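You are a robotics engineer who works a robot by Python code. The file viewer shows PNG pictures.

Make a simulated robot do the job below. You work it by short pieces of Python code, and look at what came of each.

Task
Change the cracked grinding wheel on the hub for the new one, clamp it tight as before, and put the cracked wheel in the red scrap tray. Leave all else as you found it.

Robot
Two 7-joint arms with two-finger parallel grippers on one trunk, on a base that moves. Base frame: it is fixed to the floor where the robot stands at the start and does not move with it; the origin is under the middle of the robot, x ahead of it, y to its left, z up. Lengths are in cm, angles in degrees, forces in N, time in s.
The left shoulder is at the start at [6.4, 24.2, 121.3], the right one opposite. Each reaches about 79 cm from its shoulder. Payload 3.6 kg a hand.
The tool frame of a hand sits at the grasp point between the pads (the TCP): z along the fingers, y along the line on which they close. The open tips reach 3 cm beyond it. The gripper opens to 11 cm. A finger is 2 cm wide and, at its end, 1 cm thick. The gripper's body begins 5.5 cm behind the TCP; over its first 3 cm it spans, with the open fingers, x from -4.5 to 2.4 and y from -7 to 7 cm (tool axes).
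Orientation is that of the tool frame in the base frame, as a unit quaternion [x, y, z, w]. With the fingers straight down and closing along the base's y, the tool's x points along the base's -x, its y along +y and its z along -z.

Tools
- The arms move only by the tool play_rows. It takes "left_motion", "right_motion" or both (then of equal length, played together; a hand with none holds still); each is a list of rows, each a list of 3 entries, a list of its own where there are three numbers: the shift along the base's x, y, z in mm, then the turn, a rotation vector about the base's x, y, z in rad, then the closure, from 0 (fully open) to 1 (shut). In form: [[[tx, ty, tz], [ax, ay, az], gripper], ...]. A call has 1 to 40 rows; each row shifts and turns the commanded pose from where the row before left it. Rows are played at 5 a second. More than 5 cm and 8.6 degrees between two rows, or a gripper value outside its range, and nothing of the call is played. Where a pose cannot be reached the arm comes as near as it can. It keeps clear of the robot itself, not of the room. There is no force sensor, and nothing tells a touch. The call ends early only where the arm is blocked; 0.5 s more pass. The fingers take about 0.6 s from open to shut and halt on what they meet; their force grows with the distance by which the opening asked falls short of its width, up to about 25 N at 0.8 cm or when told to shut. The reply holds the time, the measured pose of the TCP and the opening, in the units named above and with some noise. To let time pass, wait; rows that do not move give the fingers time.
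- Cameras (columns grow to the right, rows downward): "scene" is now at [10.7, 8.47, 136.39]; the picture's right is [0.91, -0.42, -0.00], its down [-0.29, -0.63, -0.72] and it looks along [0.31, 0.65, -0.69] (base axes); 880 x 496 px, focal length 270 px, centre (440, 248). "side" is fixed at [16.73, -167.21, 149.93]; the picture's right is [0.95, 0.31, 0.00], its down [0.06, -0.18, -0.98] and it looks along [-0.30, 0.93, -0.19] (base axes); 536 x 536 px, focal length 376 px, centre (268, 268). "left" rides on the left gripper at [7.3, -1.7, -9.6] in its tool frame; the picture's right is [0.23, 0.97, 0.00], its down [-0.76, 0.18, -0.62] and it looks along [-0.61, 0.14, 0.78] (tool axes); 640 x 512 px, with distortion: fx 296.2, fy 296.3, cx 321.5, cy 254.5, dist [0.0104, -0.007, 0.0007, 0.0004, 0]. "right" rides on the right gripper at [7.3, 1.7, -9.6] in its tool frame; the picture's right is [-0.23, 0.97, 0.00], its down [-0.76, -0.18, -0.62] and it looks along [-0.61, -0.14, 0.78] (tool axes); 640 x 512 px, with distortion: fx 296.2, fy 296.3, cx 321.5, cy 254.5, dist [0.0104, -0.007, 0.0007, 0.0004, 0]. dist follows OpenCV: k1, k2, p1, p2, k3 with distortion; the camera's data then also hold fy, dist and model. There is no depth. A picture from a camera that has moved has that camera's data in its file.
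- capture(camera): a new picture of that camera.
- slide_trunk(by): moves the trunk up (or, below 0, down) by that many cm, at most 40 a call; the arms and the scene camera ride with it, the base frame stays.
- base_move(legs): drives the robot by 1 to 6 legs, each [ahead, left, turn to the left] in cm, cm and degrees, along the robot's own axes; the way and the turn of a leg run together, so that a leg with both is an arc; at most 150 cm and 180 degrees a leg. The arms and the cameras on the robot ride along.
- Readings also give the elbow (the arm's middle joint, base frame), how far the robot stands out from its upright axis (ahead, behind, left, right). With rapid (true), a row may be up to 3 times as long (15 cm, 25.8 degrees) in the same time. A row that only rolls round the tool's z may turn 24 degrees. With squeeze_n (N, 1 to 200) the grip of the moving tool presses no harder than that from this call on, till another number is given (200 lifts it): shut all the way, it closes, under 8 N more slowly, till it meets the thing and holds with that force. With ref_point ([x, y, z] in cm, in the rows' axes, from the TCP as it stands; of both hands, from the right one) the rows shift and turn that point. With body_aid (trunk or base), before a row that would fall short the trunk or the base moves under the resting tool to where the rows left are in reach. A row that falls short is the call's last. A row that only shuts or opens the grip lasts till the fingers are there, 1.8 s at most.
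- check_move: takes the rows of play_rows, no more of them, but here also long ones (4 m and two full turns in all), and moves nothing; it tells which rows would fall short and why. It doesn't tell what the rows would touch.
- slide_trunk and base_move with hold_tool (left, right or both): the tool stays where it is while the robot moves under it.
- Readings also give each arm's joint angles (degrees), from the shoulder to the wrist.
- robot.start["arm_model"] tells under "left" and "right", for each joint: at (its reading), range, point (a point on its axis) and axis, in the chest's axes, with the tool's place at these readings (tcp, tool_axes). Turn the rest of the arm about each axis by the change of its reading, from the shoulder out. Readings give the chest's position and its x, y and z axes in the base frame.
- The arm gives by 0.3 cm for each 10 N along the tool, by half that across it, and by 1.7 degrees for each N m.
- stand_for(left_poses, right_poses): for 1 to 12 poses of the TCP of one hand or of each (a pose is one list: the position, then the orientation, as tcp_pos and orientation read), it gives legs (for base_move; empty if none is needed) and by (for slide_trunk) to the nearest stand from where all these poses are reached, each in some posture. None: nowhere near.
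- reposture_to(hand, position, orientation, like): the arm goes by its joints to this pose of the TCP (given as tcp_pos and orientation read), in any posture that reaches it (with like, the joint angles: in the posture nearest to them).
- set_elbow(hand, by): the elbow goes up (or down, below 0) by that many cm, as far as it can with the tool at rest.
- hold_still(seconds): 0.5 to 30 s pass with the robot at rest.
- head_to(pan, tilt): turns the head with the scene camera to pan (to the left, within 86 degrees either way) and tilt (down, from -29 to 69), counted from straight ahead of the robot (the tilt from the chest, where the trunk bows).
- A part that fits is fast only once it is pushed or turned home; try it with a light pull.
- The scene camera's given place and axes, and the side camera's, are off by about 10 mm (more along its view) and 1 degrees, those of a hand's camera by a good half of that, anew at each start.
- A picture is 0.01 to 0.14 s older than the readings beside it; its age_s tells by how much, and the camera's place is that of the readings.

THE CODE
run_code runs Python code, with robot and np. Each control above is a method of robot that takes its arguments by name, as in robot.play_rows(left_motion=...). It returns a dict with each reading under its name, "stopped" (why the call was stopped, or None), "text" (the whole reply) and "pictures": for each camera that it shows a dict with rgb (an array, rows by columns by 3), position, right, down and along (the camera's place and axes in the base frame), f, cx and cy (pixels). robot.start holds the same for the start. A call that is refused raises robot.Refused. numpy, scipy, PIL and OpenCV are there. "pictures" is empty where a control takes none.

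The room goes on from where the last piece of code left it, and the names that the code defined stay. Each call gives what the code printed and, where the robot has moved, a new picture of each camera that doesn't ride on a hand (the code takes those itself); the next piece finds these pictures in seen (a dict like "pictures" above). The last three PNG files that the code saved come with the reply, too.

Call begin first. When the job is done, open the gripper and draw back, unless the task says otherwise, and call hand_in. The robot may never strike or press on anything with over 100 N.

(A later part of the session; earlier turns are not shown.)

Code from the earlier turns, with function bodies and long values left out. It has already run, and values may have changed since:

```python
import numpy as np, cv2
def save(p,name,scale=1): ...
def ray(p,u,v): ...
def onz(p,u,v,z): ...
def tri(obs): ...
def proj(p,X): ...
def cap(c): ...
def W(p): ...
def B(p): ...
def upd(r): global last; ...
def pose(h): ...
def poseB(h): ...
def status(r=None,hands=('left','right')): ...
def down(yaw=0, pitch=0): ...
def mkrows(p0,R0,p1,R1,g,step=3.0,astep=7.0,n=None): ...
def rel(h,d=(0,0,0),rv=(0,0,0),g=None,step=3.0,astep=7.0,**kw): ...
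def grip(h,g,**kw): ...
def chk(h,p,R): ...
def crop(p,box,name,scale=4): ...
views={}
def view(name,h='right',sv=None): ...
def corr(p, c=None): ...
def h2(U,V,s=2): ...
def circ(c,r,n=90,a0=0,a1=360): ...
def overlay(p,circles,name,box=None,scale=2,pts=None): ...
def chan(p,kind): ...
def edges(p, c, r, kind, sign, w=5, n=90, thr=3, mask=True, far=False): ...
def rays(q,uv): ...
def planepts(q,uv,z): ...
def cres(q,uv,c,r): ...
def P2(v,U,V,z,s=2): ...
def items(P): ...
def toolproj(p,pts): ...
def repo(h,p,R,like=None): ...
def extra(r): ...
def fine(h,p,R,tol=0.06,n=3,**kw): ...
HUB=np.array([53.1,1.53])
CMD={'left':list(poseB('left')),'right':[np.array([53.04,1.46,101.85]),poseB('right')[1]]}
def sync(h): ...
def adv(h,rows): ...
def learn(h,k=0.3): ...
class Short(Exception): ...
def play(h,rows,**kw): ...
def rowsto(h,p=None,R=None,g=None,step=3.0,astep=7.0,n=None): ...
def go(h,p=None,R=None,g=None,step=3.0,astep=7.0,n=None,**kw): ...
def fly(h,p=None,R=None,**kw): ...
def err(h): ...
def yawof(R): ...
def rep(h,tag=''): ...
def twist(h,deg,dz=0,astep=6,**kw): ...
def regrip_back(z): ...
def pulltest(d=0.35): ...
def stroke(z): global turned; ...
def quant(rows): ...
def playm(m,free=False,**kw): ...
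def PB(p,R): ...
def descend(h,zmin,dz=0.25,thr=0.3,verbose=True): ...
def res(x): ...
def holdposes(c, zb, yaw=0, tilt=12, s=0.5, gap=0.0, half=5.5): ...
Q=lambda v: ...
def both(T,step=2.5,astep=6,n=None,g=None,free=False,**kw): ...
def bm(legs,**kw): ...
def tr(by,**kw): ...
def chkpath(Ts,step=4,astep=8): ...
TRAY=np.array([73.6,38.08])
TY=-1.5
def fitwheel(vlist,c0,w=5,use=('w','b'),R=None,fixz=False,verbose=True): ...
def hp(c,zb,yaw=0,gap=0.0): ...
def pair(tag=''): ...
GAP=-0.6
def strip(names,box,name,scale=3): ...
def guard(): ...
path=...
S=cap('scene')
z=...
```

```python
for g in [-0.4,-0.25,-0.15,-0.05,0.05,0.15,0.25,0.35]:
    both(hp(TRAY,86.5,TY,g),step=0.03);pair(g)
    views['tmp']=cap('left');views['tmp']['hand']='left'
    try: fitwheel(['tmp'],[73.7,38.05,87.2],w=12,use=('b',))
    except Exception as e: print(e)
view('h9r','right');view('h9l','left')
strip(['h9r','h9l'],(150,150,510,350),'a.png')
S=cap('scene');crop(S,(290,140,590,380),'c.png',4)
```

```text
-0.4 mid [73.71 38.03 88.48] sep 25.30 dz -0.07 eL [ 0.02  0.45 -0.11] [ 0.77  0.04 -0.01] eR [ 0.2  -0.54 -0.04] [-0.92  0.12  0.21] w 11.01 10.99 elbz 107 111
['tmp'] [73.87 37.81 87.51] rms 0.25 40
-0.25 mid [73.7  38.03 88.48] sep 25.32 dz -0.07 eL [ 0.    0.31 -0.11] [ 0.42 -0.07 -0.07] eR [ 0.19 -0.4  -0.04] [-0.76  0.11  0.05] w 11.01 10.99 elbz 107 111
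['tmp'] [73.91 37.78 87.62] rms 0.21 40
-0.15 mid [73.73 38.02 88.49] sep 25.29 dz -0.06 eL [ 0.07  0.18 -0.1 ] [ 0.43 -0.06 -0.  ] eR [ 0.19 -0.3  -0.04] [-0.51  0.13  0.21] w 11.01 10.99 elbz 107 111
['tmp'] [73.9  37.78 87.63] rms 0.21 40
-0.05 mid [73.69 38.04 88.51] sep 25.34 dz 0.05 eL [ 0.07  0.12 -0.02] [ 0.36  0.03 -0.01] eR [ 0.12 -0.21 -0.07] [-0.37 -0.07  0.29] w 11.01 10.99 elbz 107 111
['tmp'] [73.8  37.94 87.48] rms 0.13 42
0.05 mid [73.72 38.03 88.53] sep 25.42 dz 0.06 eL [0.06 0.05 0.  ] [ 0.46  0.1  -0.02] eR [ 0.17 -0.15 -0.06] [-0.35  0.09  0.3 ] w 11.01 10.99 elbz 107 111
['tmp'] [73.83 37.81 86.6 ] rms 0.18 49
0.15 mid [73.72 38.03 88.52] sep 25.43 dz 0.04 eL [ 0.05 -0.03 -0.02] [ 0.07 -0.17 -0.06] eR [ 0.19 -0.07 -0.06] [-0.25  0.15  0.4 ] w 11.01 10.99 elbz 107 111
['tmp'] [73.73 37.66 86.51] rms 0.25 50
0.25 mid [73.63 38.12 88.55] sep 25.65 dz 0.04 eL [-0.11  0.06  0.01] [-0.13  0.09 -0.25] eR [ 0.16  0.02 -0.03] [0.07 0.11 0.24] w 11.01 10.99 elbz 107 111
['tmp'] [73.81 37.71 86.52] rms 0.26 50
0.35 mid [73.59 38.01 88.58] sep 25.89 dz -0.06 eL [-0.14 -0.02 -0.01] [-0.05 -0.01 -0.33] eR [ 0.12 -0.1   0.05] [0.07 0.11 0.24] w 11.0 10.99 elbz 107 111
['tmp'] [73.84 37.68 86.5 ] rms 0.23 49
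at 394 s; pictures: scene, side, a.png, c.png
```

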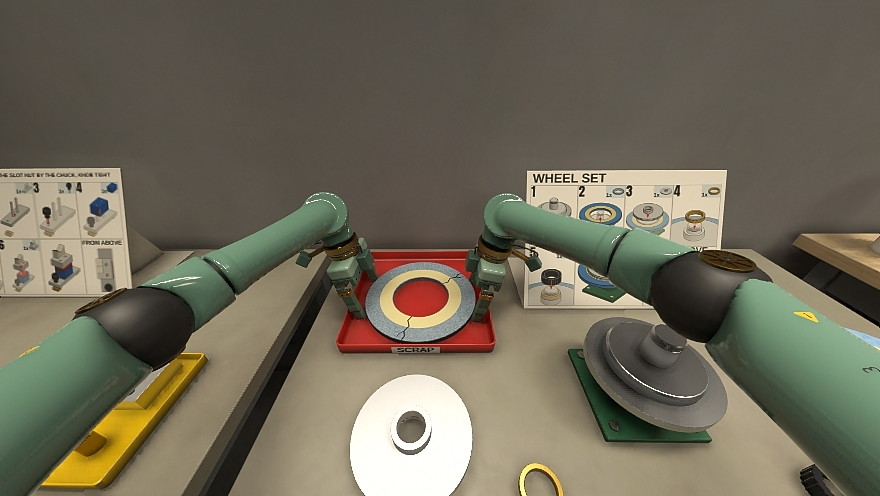

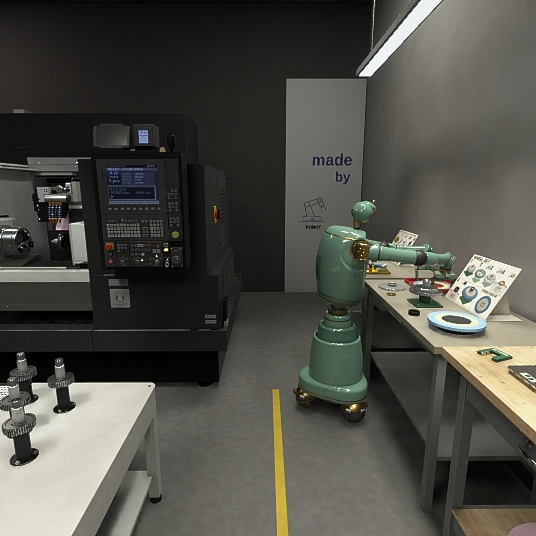

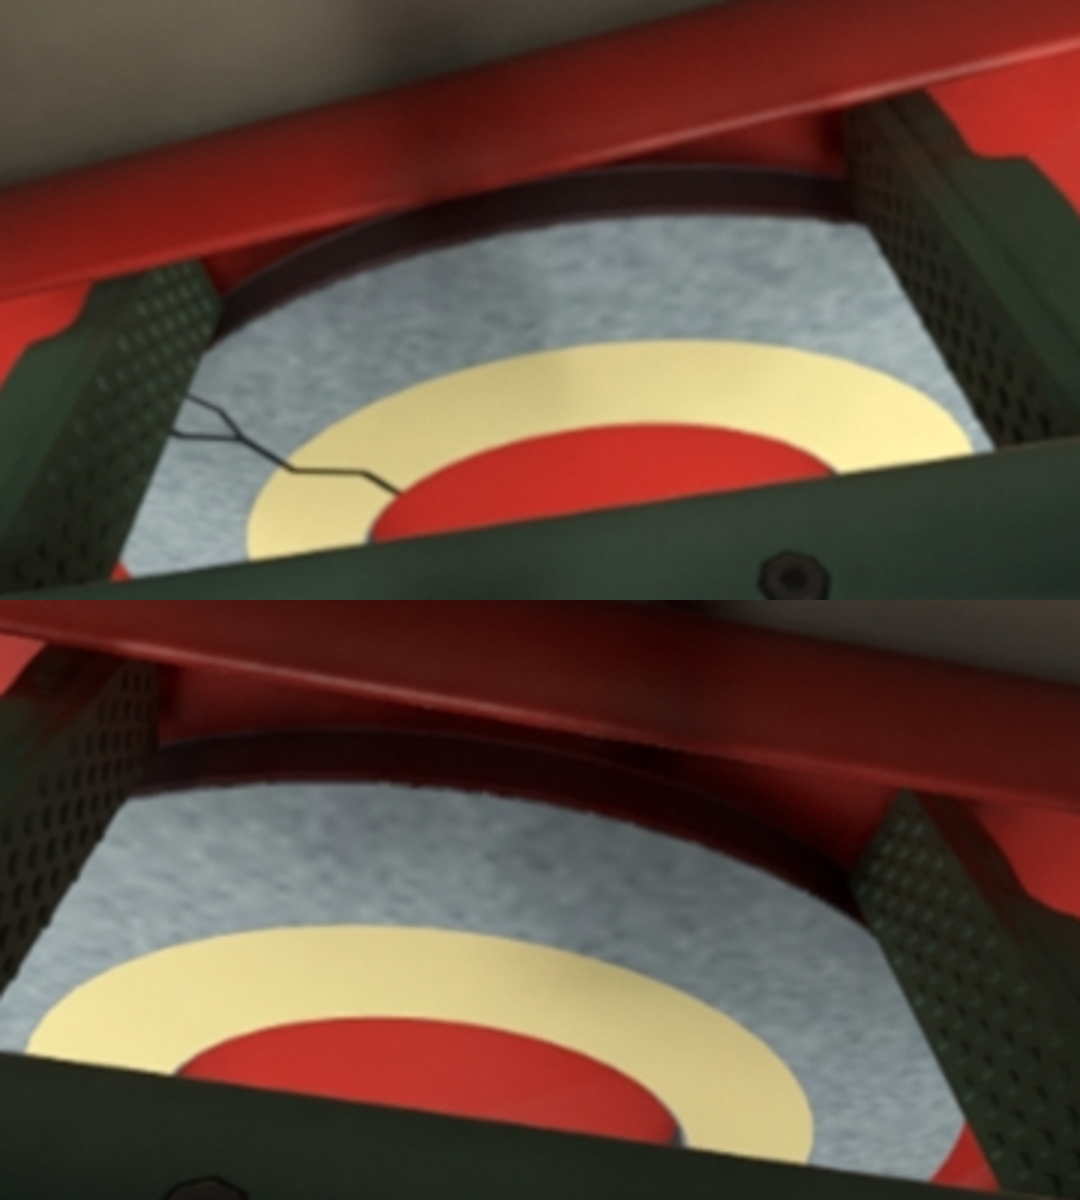

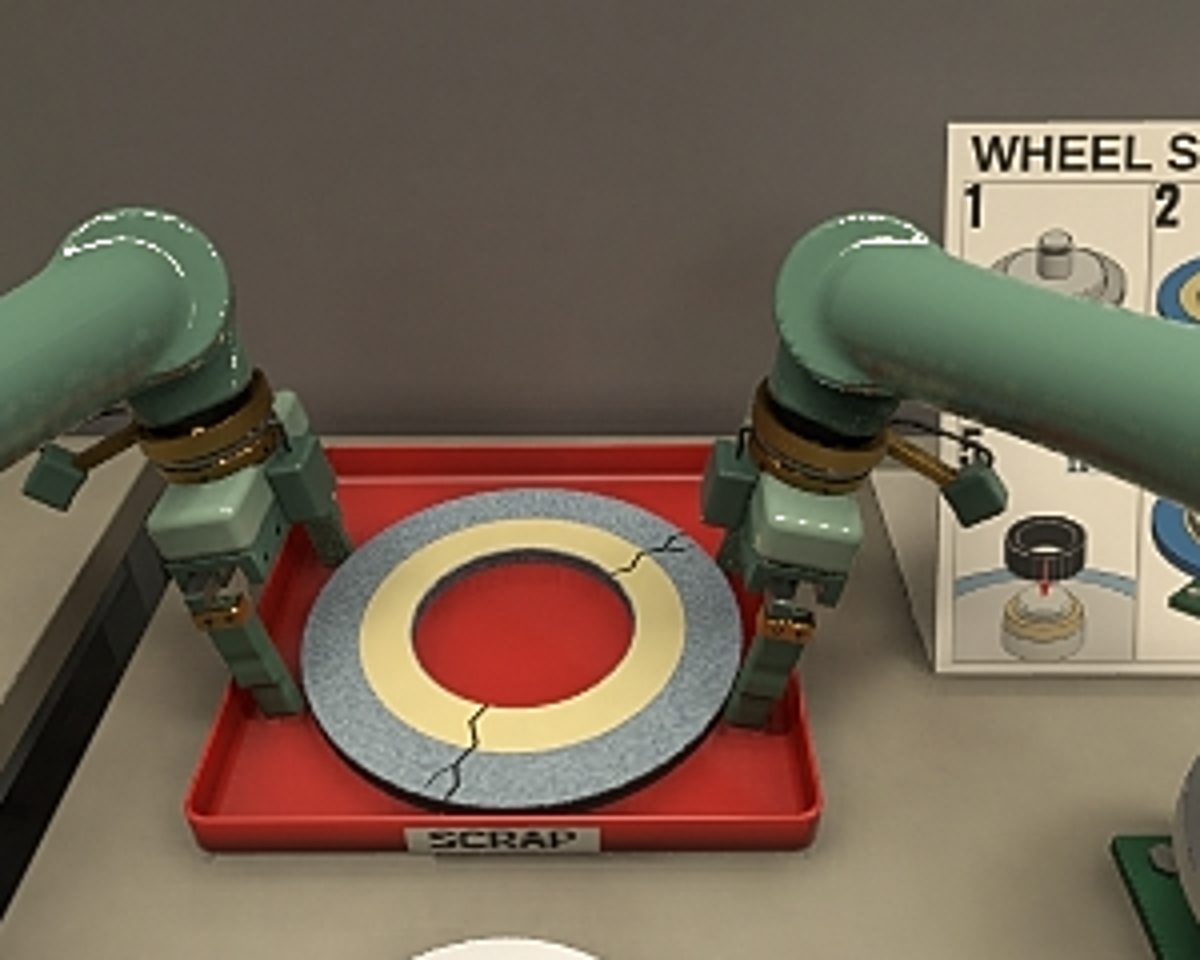

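```python
both(hp(TRAY,88.5,TY,0.75),step=0.4);pair()
both(hp(TRAY,94,TY,1.5),step=1.5,free=True)
both(hp([55,33],106,0,1.5),free=True);status()
S=cap('scene');crop(S,(290,140,590,380),'c.png',4)
bm([[-5,0,0]]);tr(8);bm([[0,-50,0]]);sync('left');sync('right');status()
```

```text
mid [73.55 38.03 90.53] sep 26.86 dz -0.12 eL [-0.23  0.08 -0.09] [-0.15 -0.05 -0.07] eR [ 0.12 -0.18  0.03] [0.07 0.11 0.24] w 11.01 10.99 elbz 108 112
left B [ 54.75  46.87 108.07] x [ 0.    0.98 -0.21] y [ 1. -0.  0.] z [ 0.   -0.21 -0.98] w 11.01 J [109.1, 42.9, -75.5, 110.7, 145.9, -116.7, 20.5] elb [ 42.85  75.9  118.09]
right B [ 54.88  18.87 108.09] x [ 0.   -0.98 -0.21] y [-1.    0.   -0.01] z [ 0.    0.21 -0.98] w 10.99 J [122.4, 42.5, -92.0, 110.0, 145.1, -102.2, 9.9] elb [ 41.31 -10.54 122.84]
t 399.6 stopped None chest [ 16.53  32.67 114.01]
base [ 4.2  32.58] 17.6 None [52.4, 28.9, 50.1, 49.3]
chest [  9.05  32.81 122.09] [ 0.95  0.3  -0.12] [-33.4, 42.9] None
base [  4.35 -16.83] 18.3 None [52.5, 28.9, 49.0, 48.7]
left B [ 49.84  -2.6  116.11] x [-0.01  0.98 -0.2 ] y [ 1.    0.01 -0.  ] z [-0.   -0.2  -0.98] w 11.01 J [110.2, 41.3, -83.5, 104.3, 145.0, -111.3, 12.0] elb [ 35.34  25.81 127.99]
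right B [ 50.04 -30.66 115.98] x [ 0.01 -0.98 -0.21] y [-1.   -0.01 -0.  ] z [ 0.    0.21 -0.98] w 10.99 J [113.5, 40.2, -87.8, 103.7, 144.6, -107.1, 9.3] elb [ 35.84 -58.74 128.87]
t 405.4 stopped None chest [  8.82 -17.15 121.9 ]
at 405 s; pictures: scene, side, c.png
```

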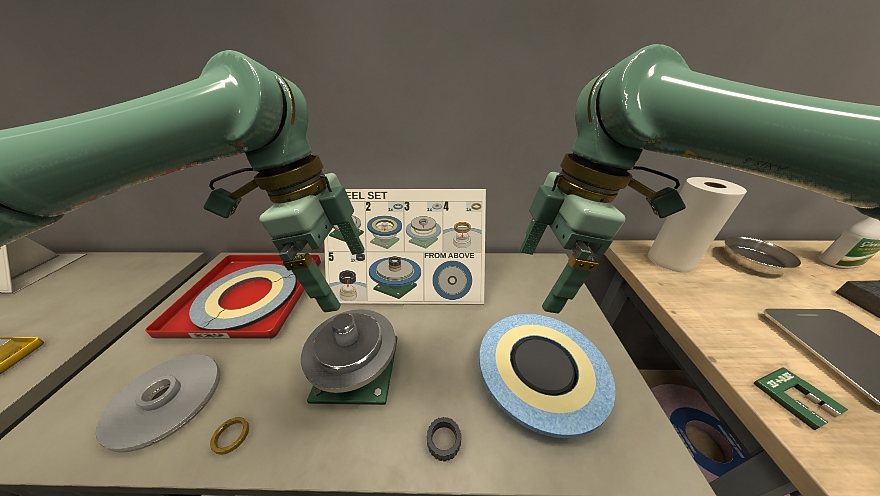

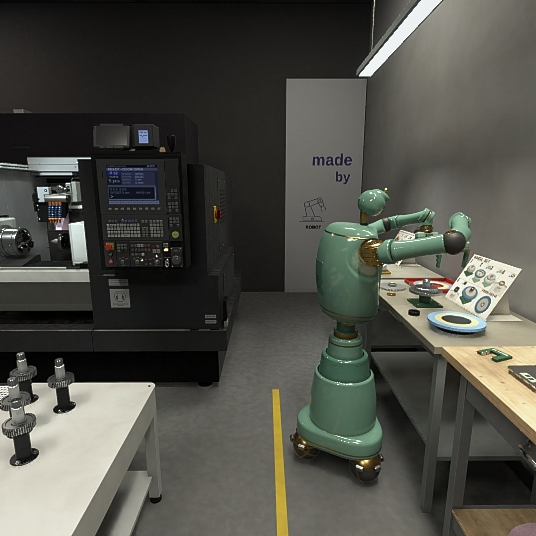

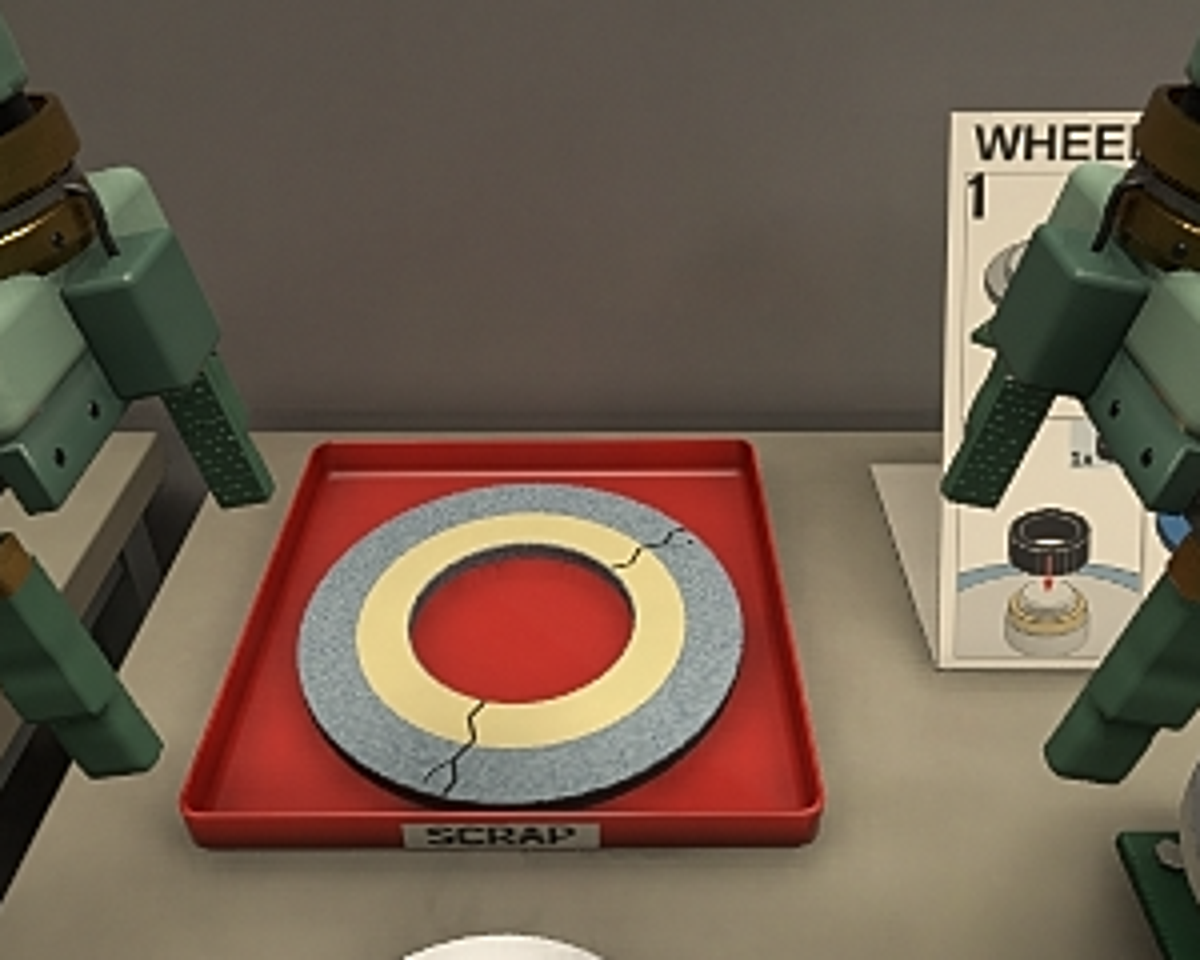

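```python
both(hp(HUB,102.5,0,0),free=True);status()
view('b1r','right');view('b1l','left')
cs=[((*HUB,93.45),8.8),((*HUB,95.05),5.9),((*HUB,93.45),6.3),((*HUB,99.65),1.85)]
overlay(views['b1r'],cs,'a.png',(220,150,470,330),5);overlay(views['b1l'],cs,'b.png',(170,140,420,320),5)
NEW=np.array([52.33,-36.37])
both(hp(NEW,102.5,0,0.8),free=True)
both(hp(NEW,97,0,0.8),free=True);status()
view('b2r','right',sv='c.png');view('b2l','left')
for vl in [['b2r'],['b2l'],['b2r','b2l']]: cN=fitwheel(vl,[*NEW,89.05],use=('b','i'))
```

```text
left B [ 52.98  14.49 104.66] x [-0.    0.98 -0.21] y [1. 0. 0.] z [ 0.   -0.21 -0.98] w 11.01 J [90.8, 61.0, -79.5, 98.4, 131.7, -107.0, -18.9] elb [ 28.23  32.99 120.53]
right B [ 53.15 -10.61 104.83] x [ 0.   -0.98 -0.2 ] y [-1. -0. -0.] z [ 0.    0.2  -0.98] w 10.99 J [99.7, 6.0, -91.0, 79.6, 124.5, -93.9, 11.6] elb [ 42.05 -41.44 123.62]
t 408.0 stopped None chest [  8.86 -16.96 122.09]
left B [ 52.31 -22.84  98.87] x [-0.    0.98 -0.21] y [ 1.  0. -0.] z [-0.   -0.21 -0.98] w 11.01 J [89.2, 6.7, -88.1, 81.5, 113.6, -93.4, 12.0] elb [ 41.68   8.1  117.96]
right B [ 52.4  -49.57  99.25] x [ 0.   -0.98 -0.21] y [-1. -0.  0.] z [-0.    0.21 -0.98] w 10.99 J [88.6, 64.1, -86.9, 99.1, 124.4, -95.3, -27.2] elb [ 27.14 -67.66 119.83]
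t 414.2 stopped None chest [  8.86 -16.87 122.27]
['b2r'] [ 52.28 -36.34  89.02] rms 0.25 229
['b2l'] [ 52.37 -36.61  89.1 ] rms 0.36 232
['b2r', 'b2l'] [ 52.32 -36.51  89.16] rms 0.64 459
at 415 s; pictures: scene, side, a.png, b.png, c.png
```

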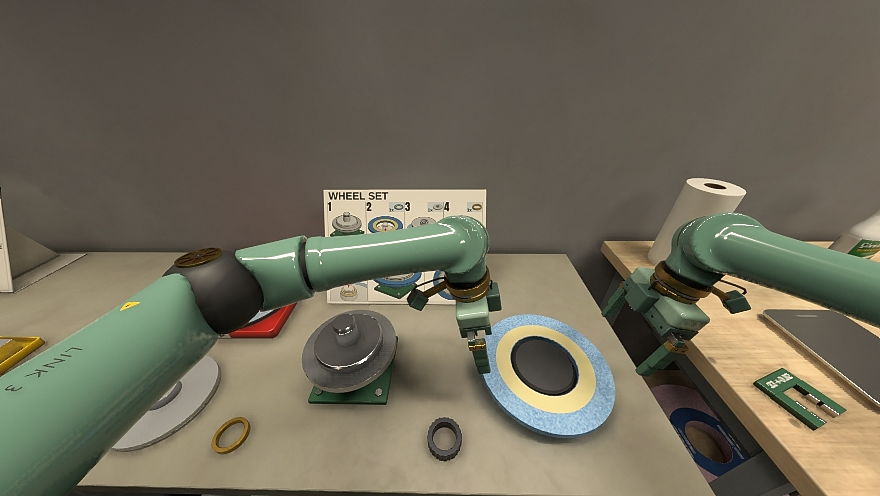

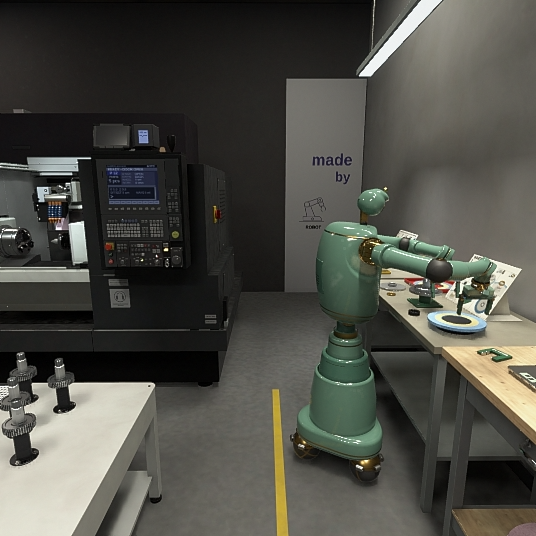

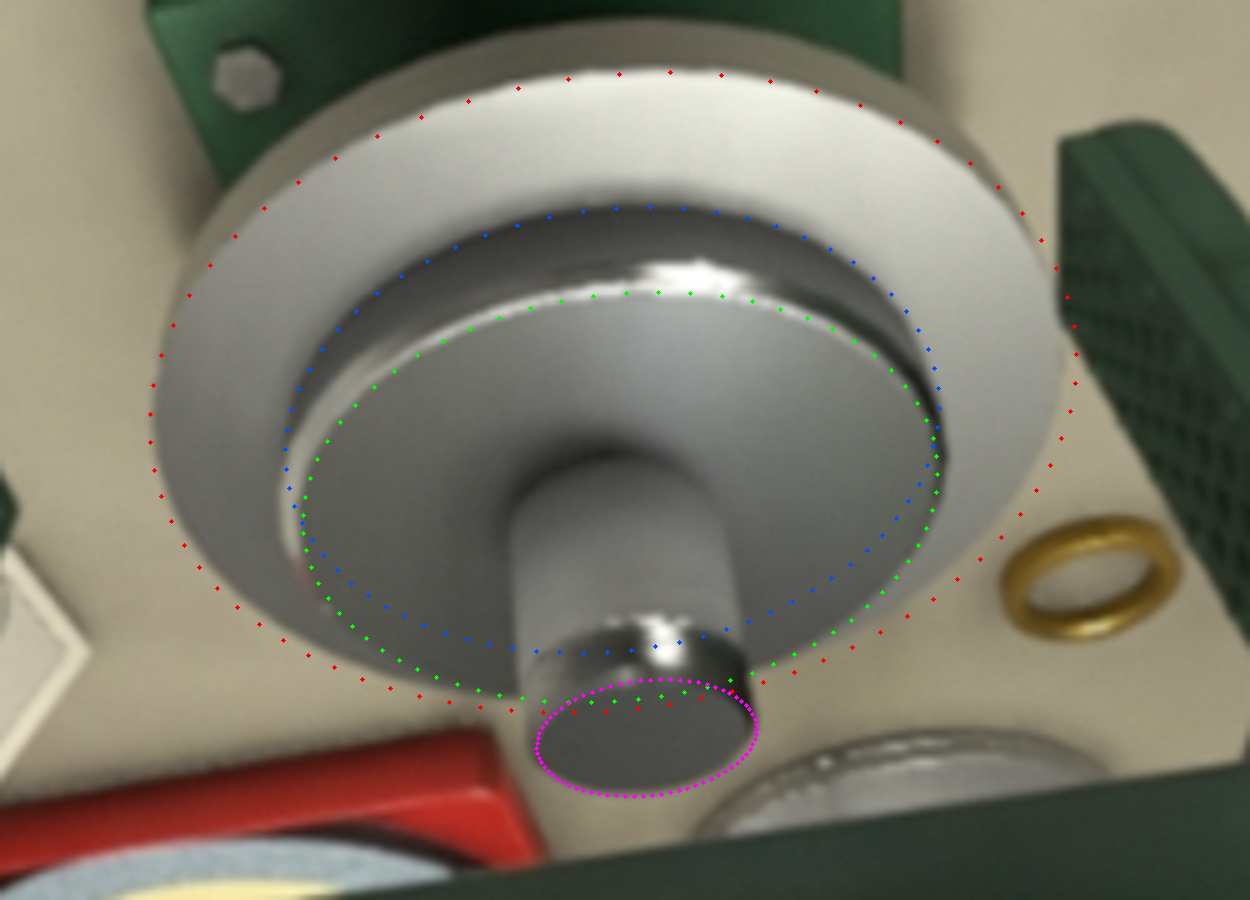

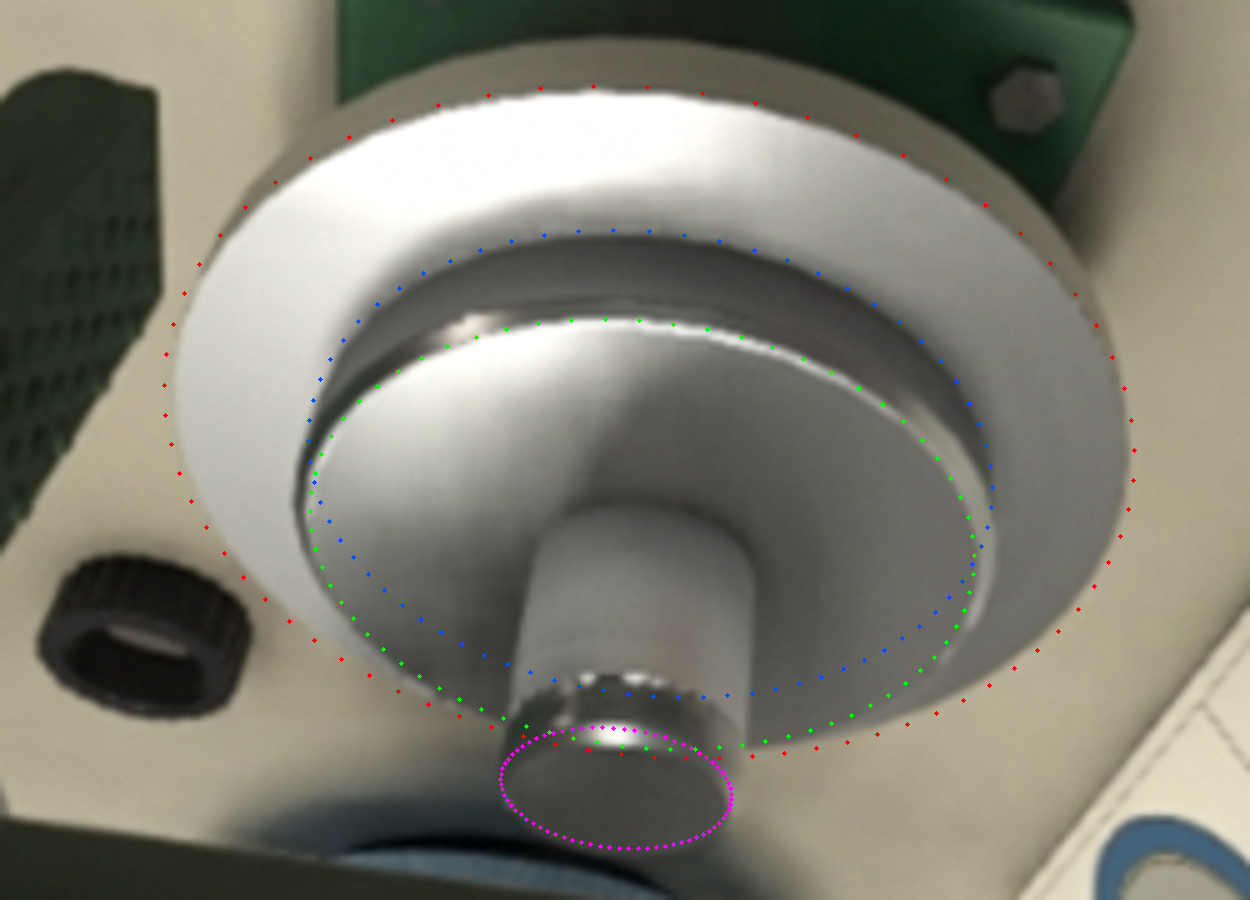

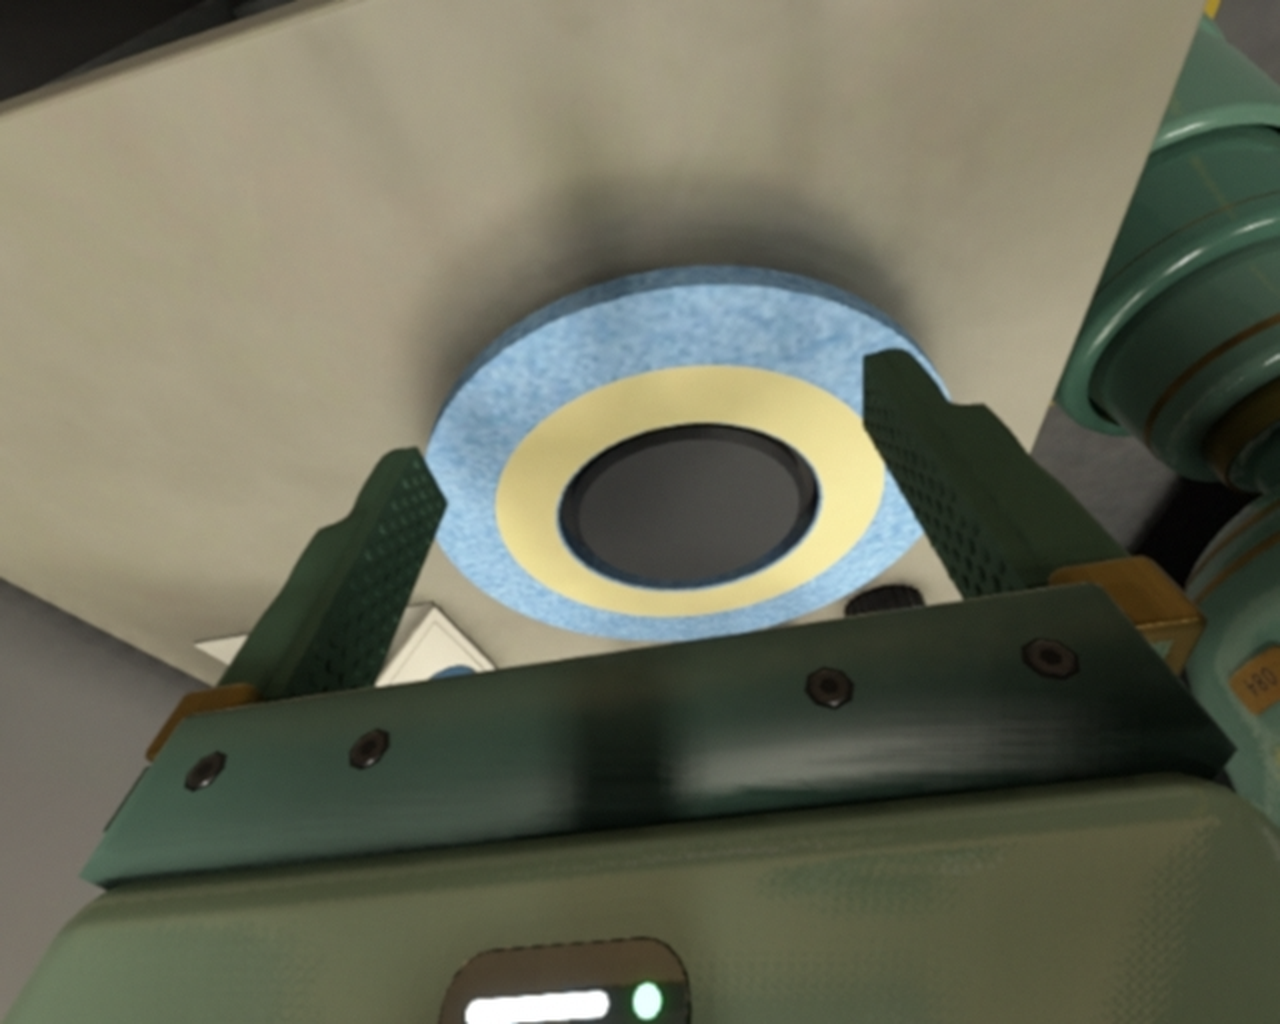

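```python
NEW=np.array([52.32,-36.47]);ZN=88.0
for z in [94,92,90.5,89.2,ZN]:
    both(hp(NEW,z,gap=0.9),step=0.7,free=True);pair(z)
for g in [0.4,0.2,0,-0.2,-0.4,-0.55]:
    both(hp(NEW,ZN,gap=g),step=0.12);pair(g)
view('k1r','right');view('k1l','left')
strip(['h3r','k1r'],(170,190,510,350),'a.png');strip(['h3l','k1l'],(150,180,490,340),'b.png')
```

```text
94 mid [ 52.43 -36.36  95.99] sep 27.09 dz -0.09 eL [ 0.12  0.14 -0.08] [-0.1   0.05  0.  ] eR [ 0.03  0.01 -0.01] [-0.06  0.02  0.  ] w 11.01 10.99 elbz 116 119
92 mid [ 52.22 -36.38  94.15] sep 26.83 dz -0.10 eL [-0.06  0.03  0.03] [-0.1   0.09  0.  ] eR [-0.08  0.09  0.1 ] [-0.04  0.01  0.  ] w 11.01 10.99 elbz 115 118
90.5 mid [ 52.39 -36.44  92.67] sep 26.76 dz -0.01 eL [ 0.03 -0.03  0.08] [-0.11  0.07  0.  ] eR [0.07 0.07 0.08] [-0.07  0.02  0.  ] w 11.01 10.99 elbz 114 117
89.2 mid [ 52.27 -36.32  91.29] sep 27.06 dz -0.06 eL [-0.11  0.15  0.01] [-0.13 -0.06 -0.1 ] eR [0.04 0.05 0.04] [-0.05  0.02  0.  ] w 11.01 10.99 elbz 113 117
88.0 mid [ 52.27 -36.57  90.06] sep 26.92 dz -0.15 eL [-0.07 -0.07 -0.05] [-0.18  0.04 -0.12] eR [-0.01 -0.08  0.06] [-0.03  0.01  0.  ] w 11.01 10.99 elbz 113 116
0.4 mid [ 52.24 -36.43  90.09] sep 25.89 dz 0.13 eL [-0.02  0.04  0.1 ] [ 0.33 -0.   -0.05] eR [-0.13  0.06 -0.03] [-0.09  0.03  0.  ] w 11.01 10.99 elbz 113 116
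0.2 mid [ 52.35 -36.43  90.12] sep 25.46 dz 0.07 eL [0.13 0.01 0.1 ] [ 0.39 -0.11 -0.2 ] eR [-0.06  0.07  0.03] [-0.09  0.03  0.  ] w 11.01 10.99 elbz 113 116
0 mid [ 52.37 -36.38  90.01] sep 25.10 dz 0.06 eL [ 0.13  0.08 -0.02] [ 0.59  0.01 -0.3 ] eR [-0.02  0.1  -0.08] [-0.19 -0.03 -0.1 ] w 11.01 10.99 elbz 113 116
-0.2 mid [ 52.38 -36.41  90.  ] sep 25.07 dz 0.04 eL [ 0.15  0.24 -0.04] [ 0.59  0.01 -0.3 ] eR [-0.02 -0.11 -0.08] [-0.44 -0.07 -0.1 ] w 11.01 10.99 elbz 113 116
-0.4 mid [ 52.36 -36.42  90.03] sep 25.10 dz 0.09 eL [0.15 0.44 0.02] [ 0.9  -0.05 -0.46] eR [-0.06 -0.34 -0.07] [-0.7 -0.1 -0.2] w 11.01 10.99 elbz 113 116
-0.55 mid [ 52.4  -36.46  90.04] sep 25.11 dz 0.15 eL [0.21 0.56 0.06] [ 1.19  0.14 -0.57] eR [-0.04 -0.54 -0.09] [-1.17 -0.03 -0.19] w 11.01 10.99 elbz 113 116
at 426 s; pictures: scene, side, a.png, b.png
```

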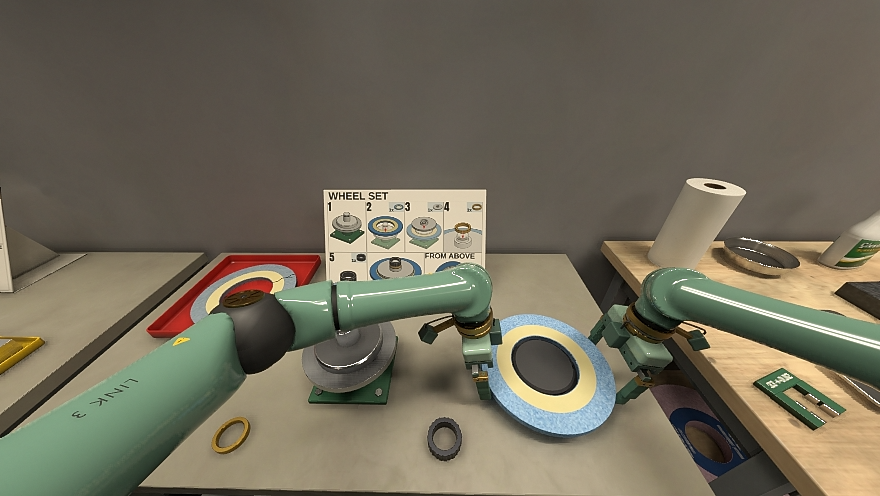

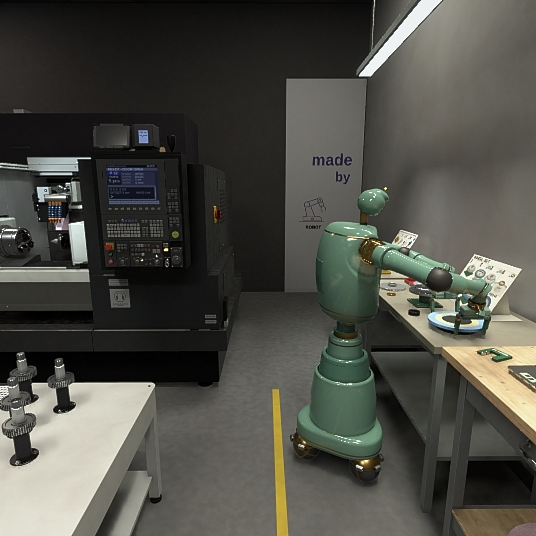

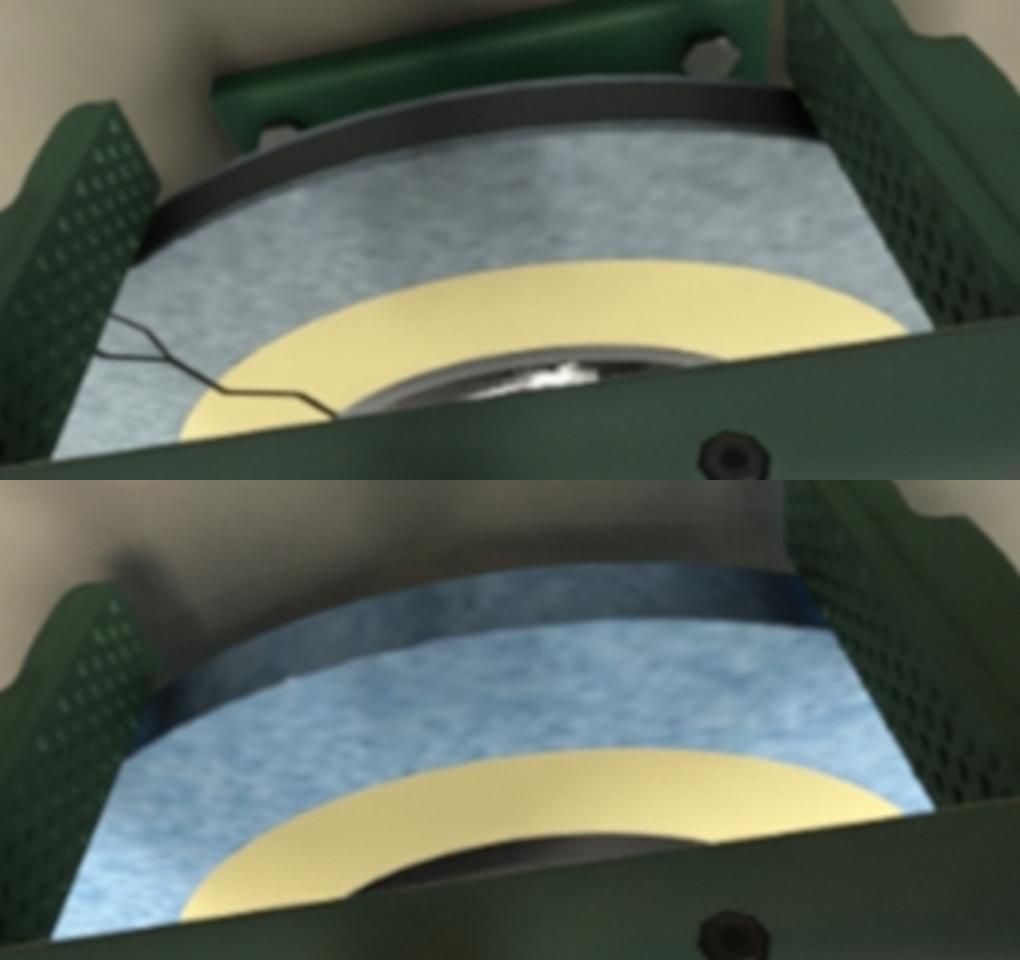

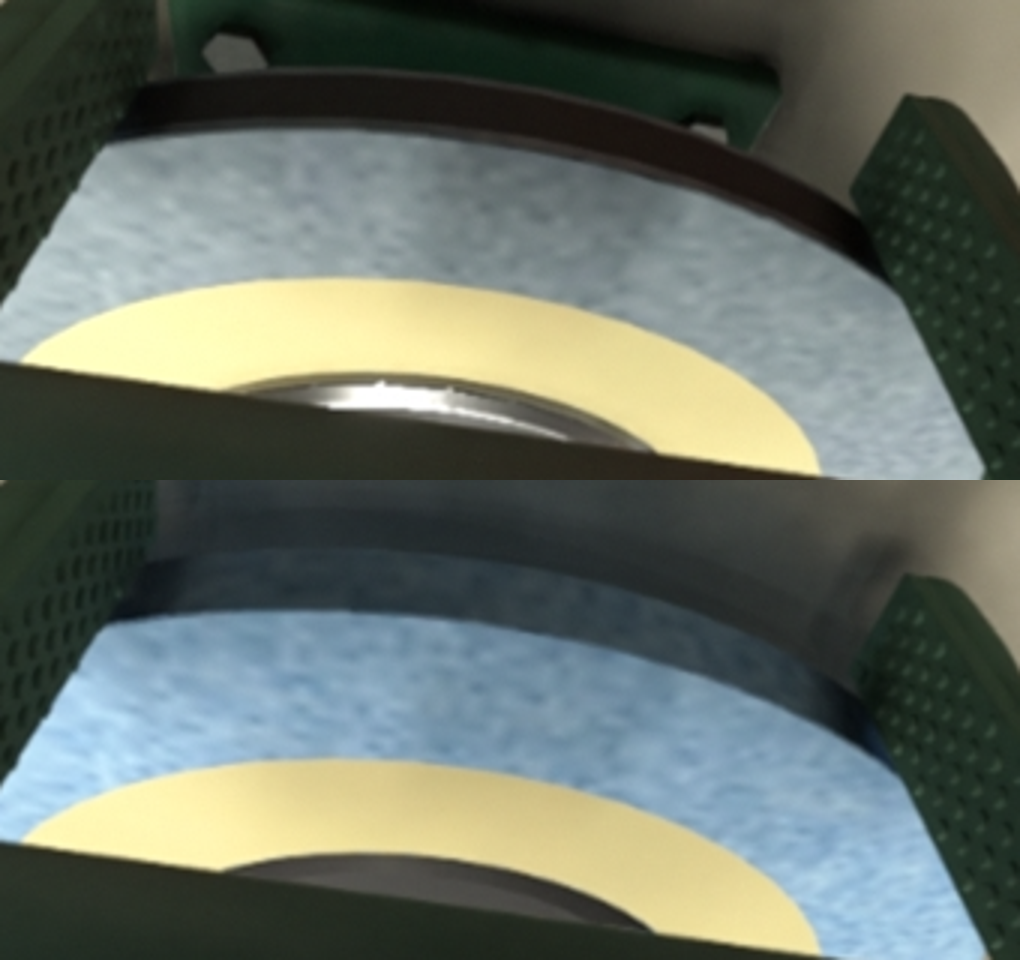

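```python
GAP=-0.55
for z in [88.4,88.9,89.6]:
    both(hp(NEW,z,gap=GAP),step=0.12);pair(z);guard()
upd(robot.hold_still(seconds=2))
view('k2r','right');view('k2l','left')
strip(['k1r','k2r'],(170,190,510,350),'a.png',2.5);strip(['k1l','k2l'],(150,180,490,340),'b.png',2.5)
c1=fitwheel(['k2r','k2l'],[*NEW,90.5],w=8,use=('b','i'))
chkpath([hp(NEW,102.5,0,GAP),hp(HUB,102.5,0,GAP),hp(HUB,93.4,0,GAP)])
```

```text
88.4 mid [ 52.45 -36.5   90.08] sep 25.17 dz 0.11 eL [ 0.25  0.55 -0.32] [ 1.25  0.05 -0.56] eR [ 0.02 -0.61 -0.43] [-1.17 -0.03 -0.19] w 11.01 10.99 elbz 113 116
88.9 mid [ 52.39 -36.48  90.64] sep 25.15 dz -0.07 eL [ 0.16  0.55 -0.35] [ 1.34  0.11 -0.57] eR [-0.01 -0.59 -0.28] [-1.24  0.06 -0.18] w 11.01 10.99 elbz 113 116
89.6 mid [ 52.39 -36.65  91.41] sep 25.02 dz -0.20 eL [ 0.19  0.32 -0.35] [ 1.34  0.11 -0.57] eR [-0.06 -0.68 -0.15] [-1.17 -0.03 -0.19] w 11.01 10.99 elbz 114 117
['k2r', 'k2l'] [ 52.5  -36.75  90.54] rms 0.48 109
[4, 14, 17] every row is in reach
at 433 s; pictures: scene, side, a.png, b.png
```

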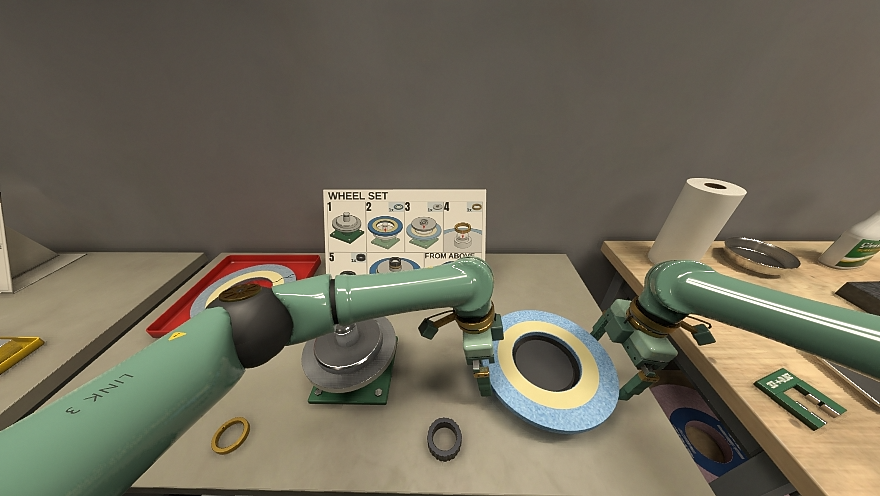

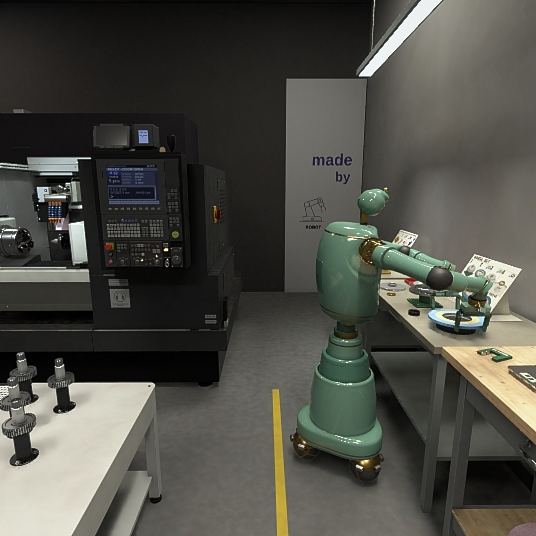

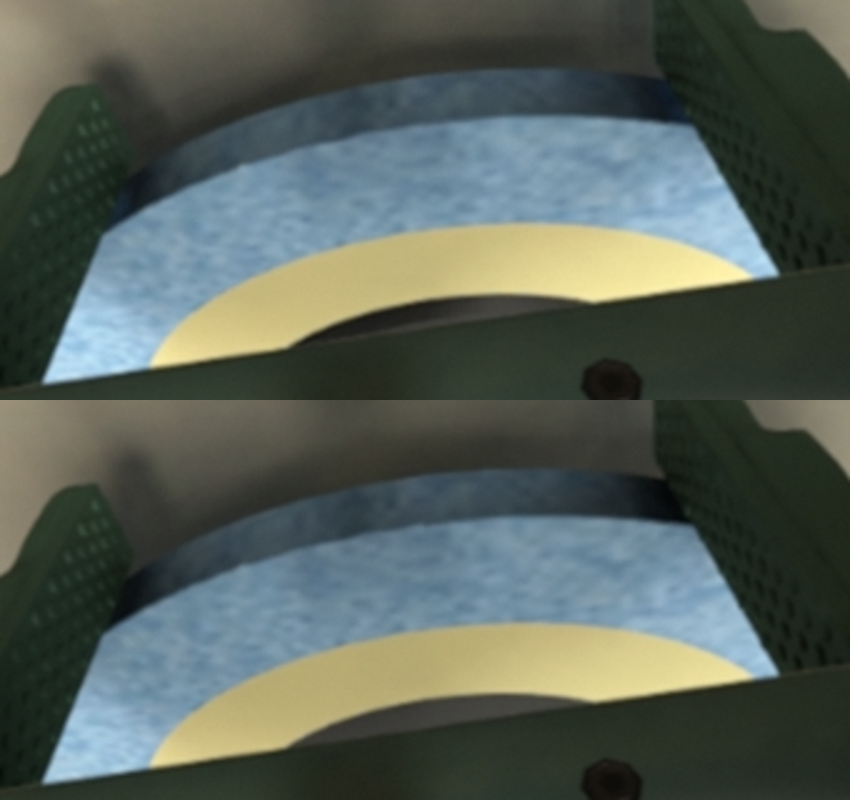

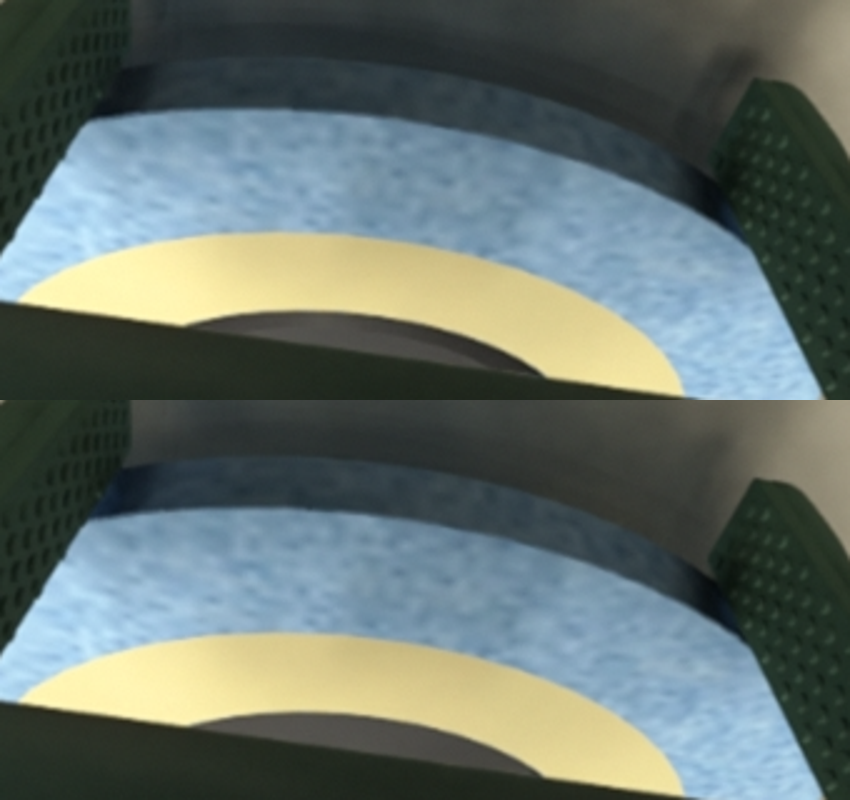

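```python
for T in [hp(NEW,95,0,GAP),hp(NEW,102.5,0,GAP),hp([52.7,-18],102.5,0,GAP),hp(HUB,102.5,0,GAP)]:
    both(T,step=0.8);pair();guard()
view('k3r','right');view('k3l','left')
c=fitwheel(['k3r','k3l'],[*HUB,103.4],w=8,use=('b','i'))
assert np.linalg.norm(c[:2]-HUB)<1
both(hp(HUB,97.5,0,GAP),step=0.6);pair();guard()
both(hp(HUB,96.0,0,GAP),step=0.3);pair();guard()
view('k4r','right');view('k4l','left')
c=fitwheel(['k4r','k4l'],[*HUB,96.9],w=8,use=('b','i'))
c=fitwheel(['h6r','h6l'],[*HUB,103.4],w=8,use=('b','i'))
c=fitwheel(['h3r','h3l'],[*HUB,94.6],w=8,use=('b',))
strip(['k4r','k4l'],(150,150,510,350),'a.png')
S=cap('scene');crop(S,(260,270,440,420),'c.png',7)
```

```text
mid [ 52.45 -36.62  96.75] sep 25.01 dz -0.11 eL [ 0.14  0.34 -0.36] [ 1.35  0.13 -0.41] eR [ 0.12 -0.65 -0.25] [-1.17 -0.03 -0.19] w 11.01 10.99 elbz 117 119
 mid [ 52.48 -36.57 104.36] sep 25.14 dz 0.05 eL [ 0.35  0.46 -0.17] [ 1.32 -0.05 -0.55] eR [-0.04 -0.66 -0.22] [-1.26 -0.08 -0.36] w 11.01 10.99 elbz 122 122
 mid [ 52.95 -18.08 104.3 ] sep 25.01 dz 0.13 eL [ 0.18  0.42 -0.19] [ 1.29 -0.18 -0.28] eR [ 0.3  -0.57 -0.32] [-1.34 -0.02 -0.03] w 11.01 10.99 elbz 121 123
 mid [ 53.36   1.56 104.19] sep 25.08 dz 0.00 eL [ 0.27  0.56 -0.37] [ 1.29 -0.18 -0.28] eR [ 0.24 -0.5  -0.37] [-1.33 -0.03  0.06] w 11.01 10.99 elbz 120 123
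['k3r', 'k3l'] [ 53.31   1.32 103.47] rms 0.69 107
 mid [53.23  1.61 99.24] sep 25.02 dz 0.35 eL [ 0.11  0.58 -0.14] [ 1.23 -0.07 -0.13] eR [ 0.14 -0.43 -0.49] [-1.31  0.11  0.24] w 11.01 10.99 elbz 118 120
 mid [53.21  1.58 97.8 ] sep 25.01 dz 0.17 eL [ 0.03  0.55 -0.17] [ 1.42  0.07 -0.08] eR [ 0.18 -0.45 -0.34] [-1.24  0.02  0.23] w 11.01 10.99 elbz 118 119
['k4r', 'k4l'] [53.41  1.3  97.04] rms 0.70 103
['h6r', 'h6l'] [ 53.34   1.03 103.23] rms 0.54 113
['h3r', 'h3l'] [53.28  1.31 94.59] rms 0.94 67
at 454 s; pictures: scene, side, a.png, c.png
```

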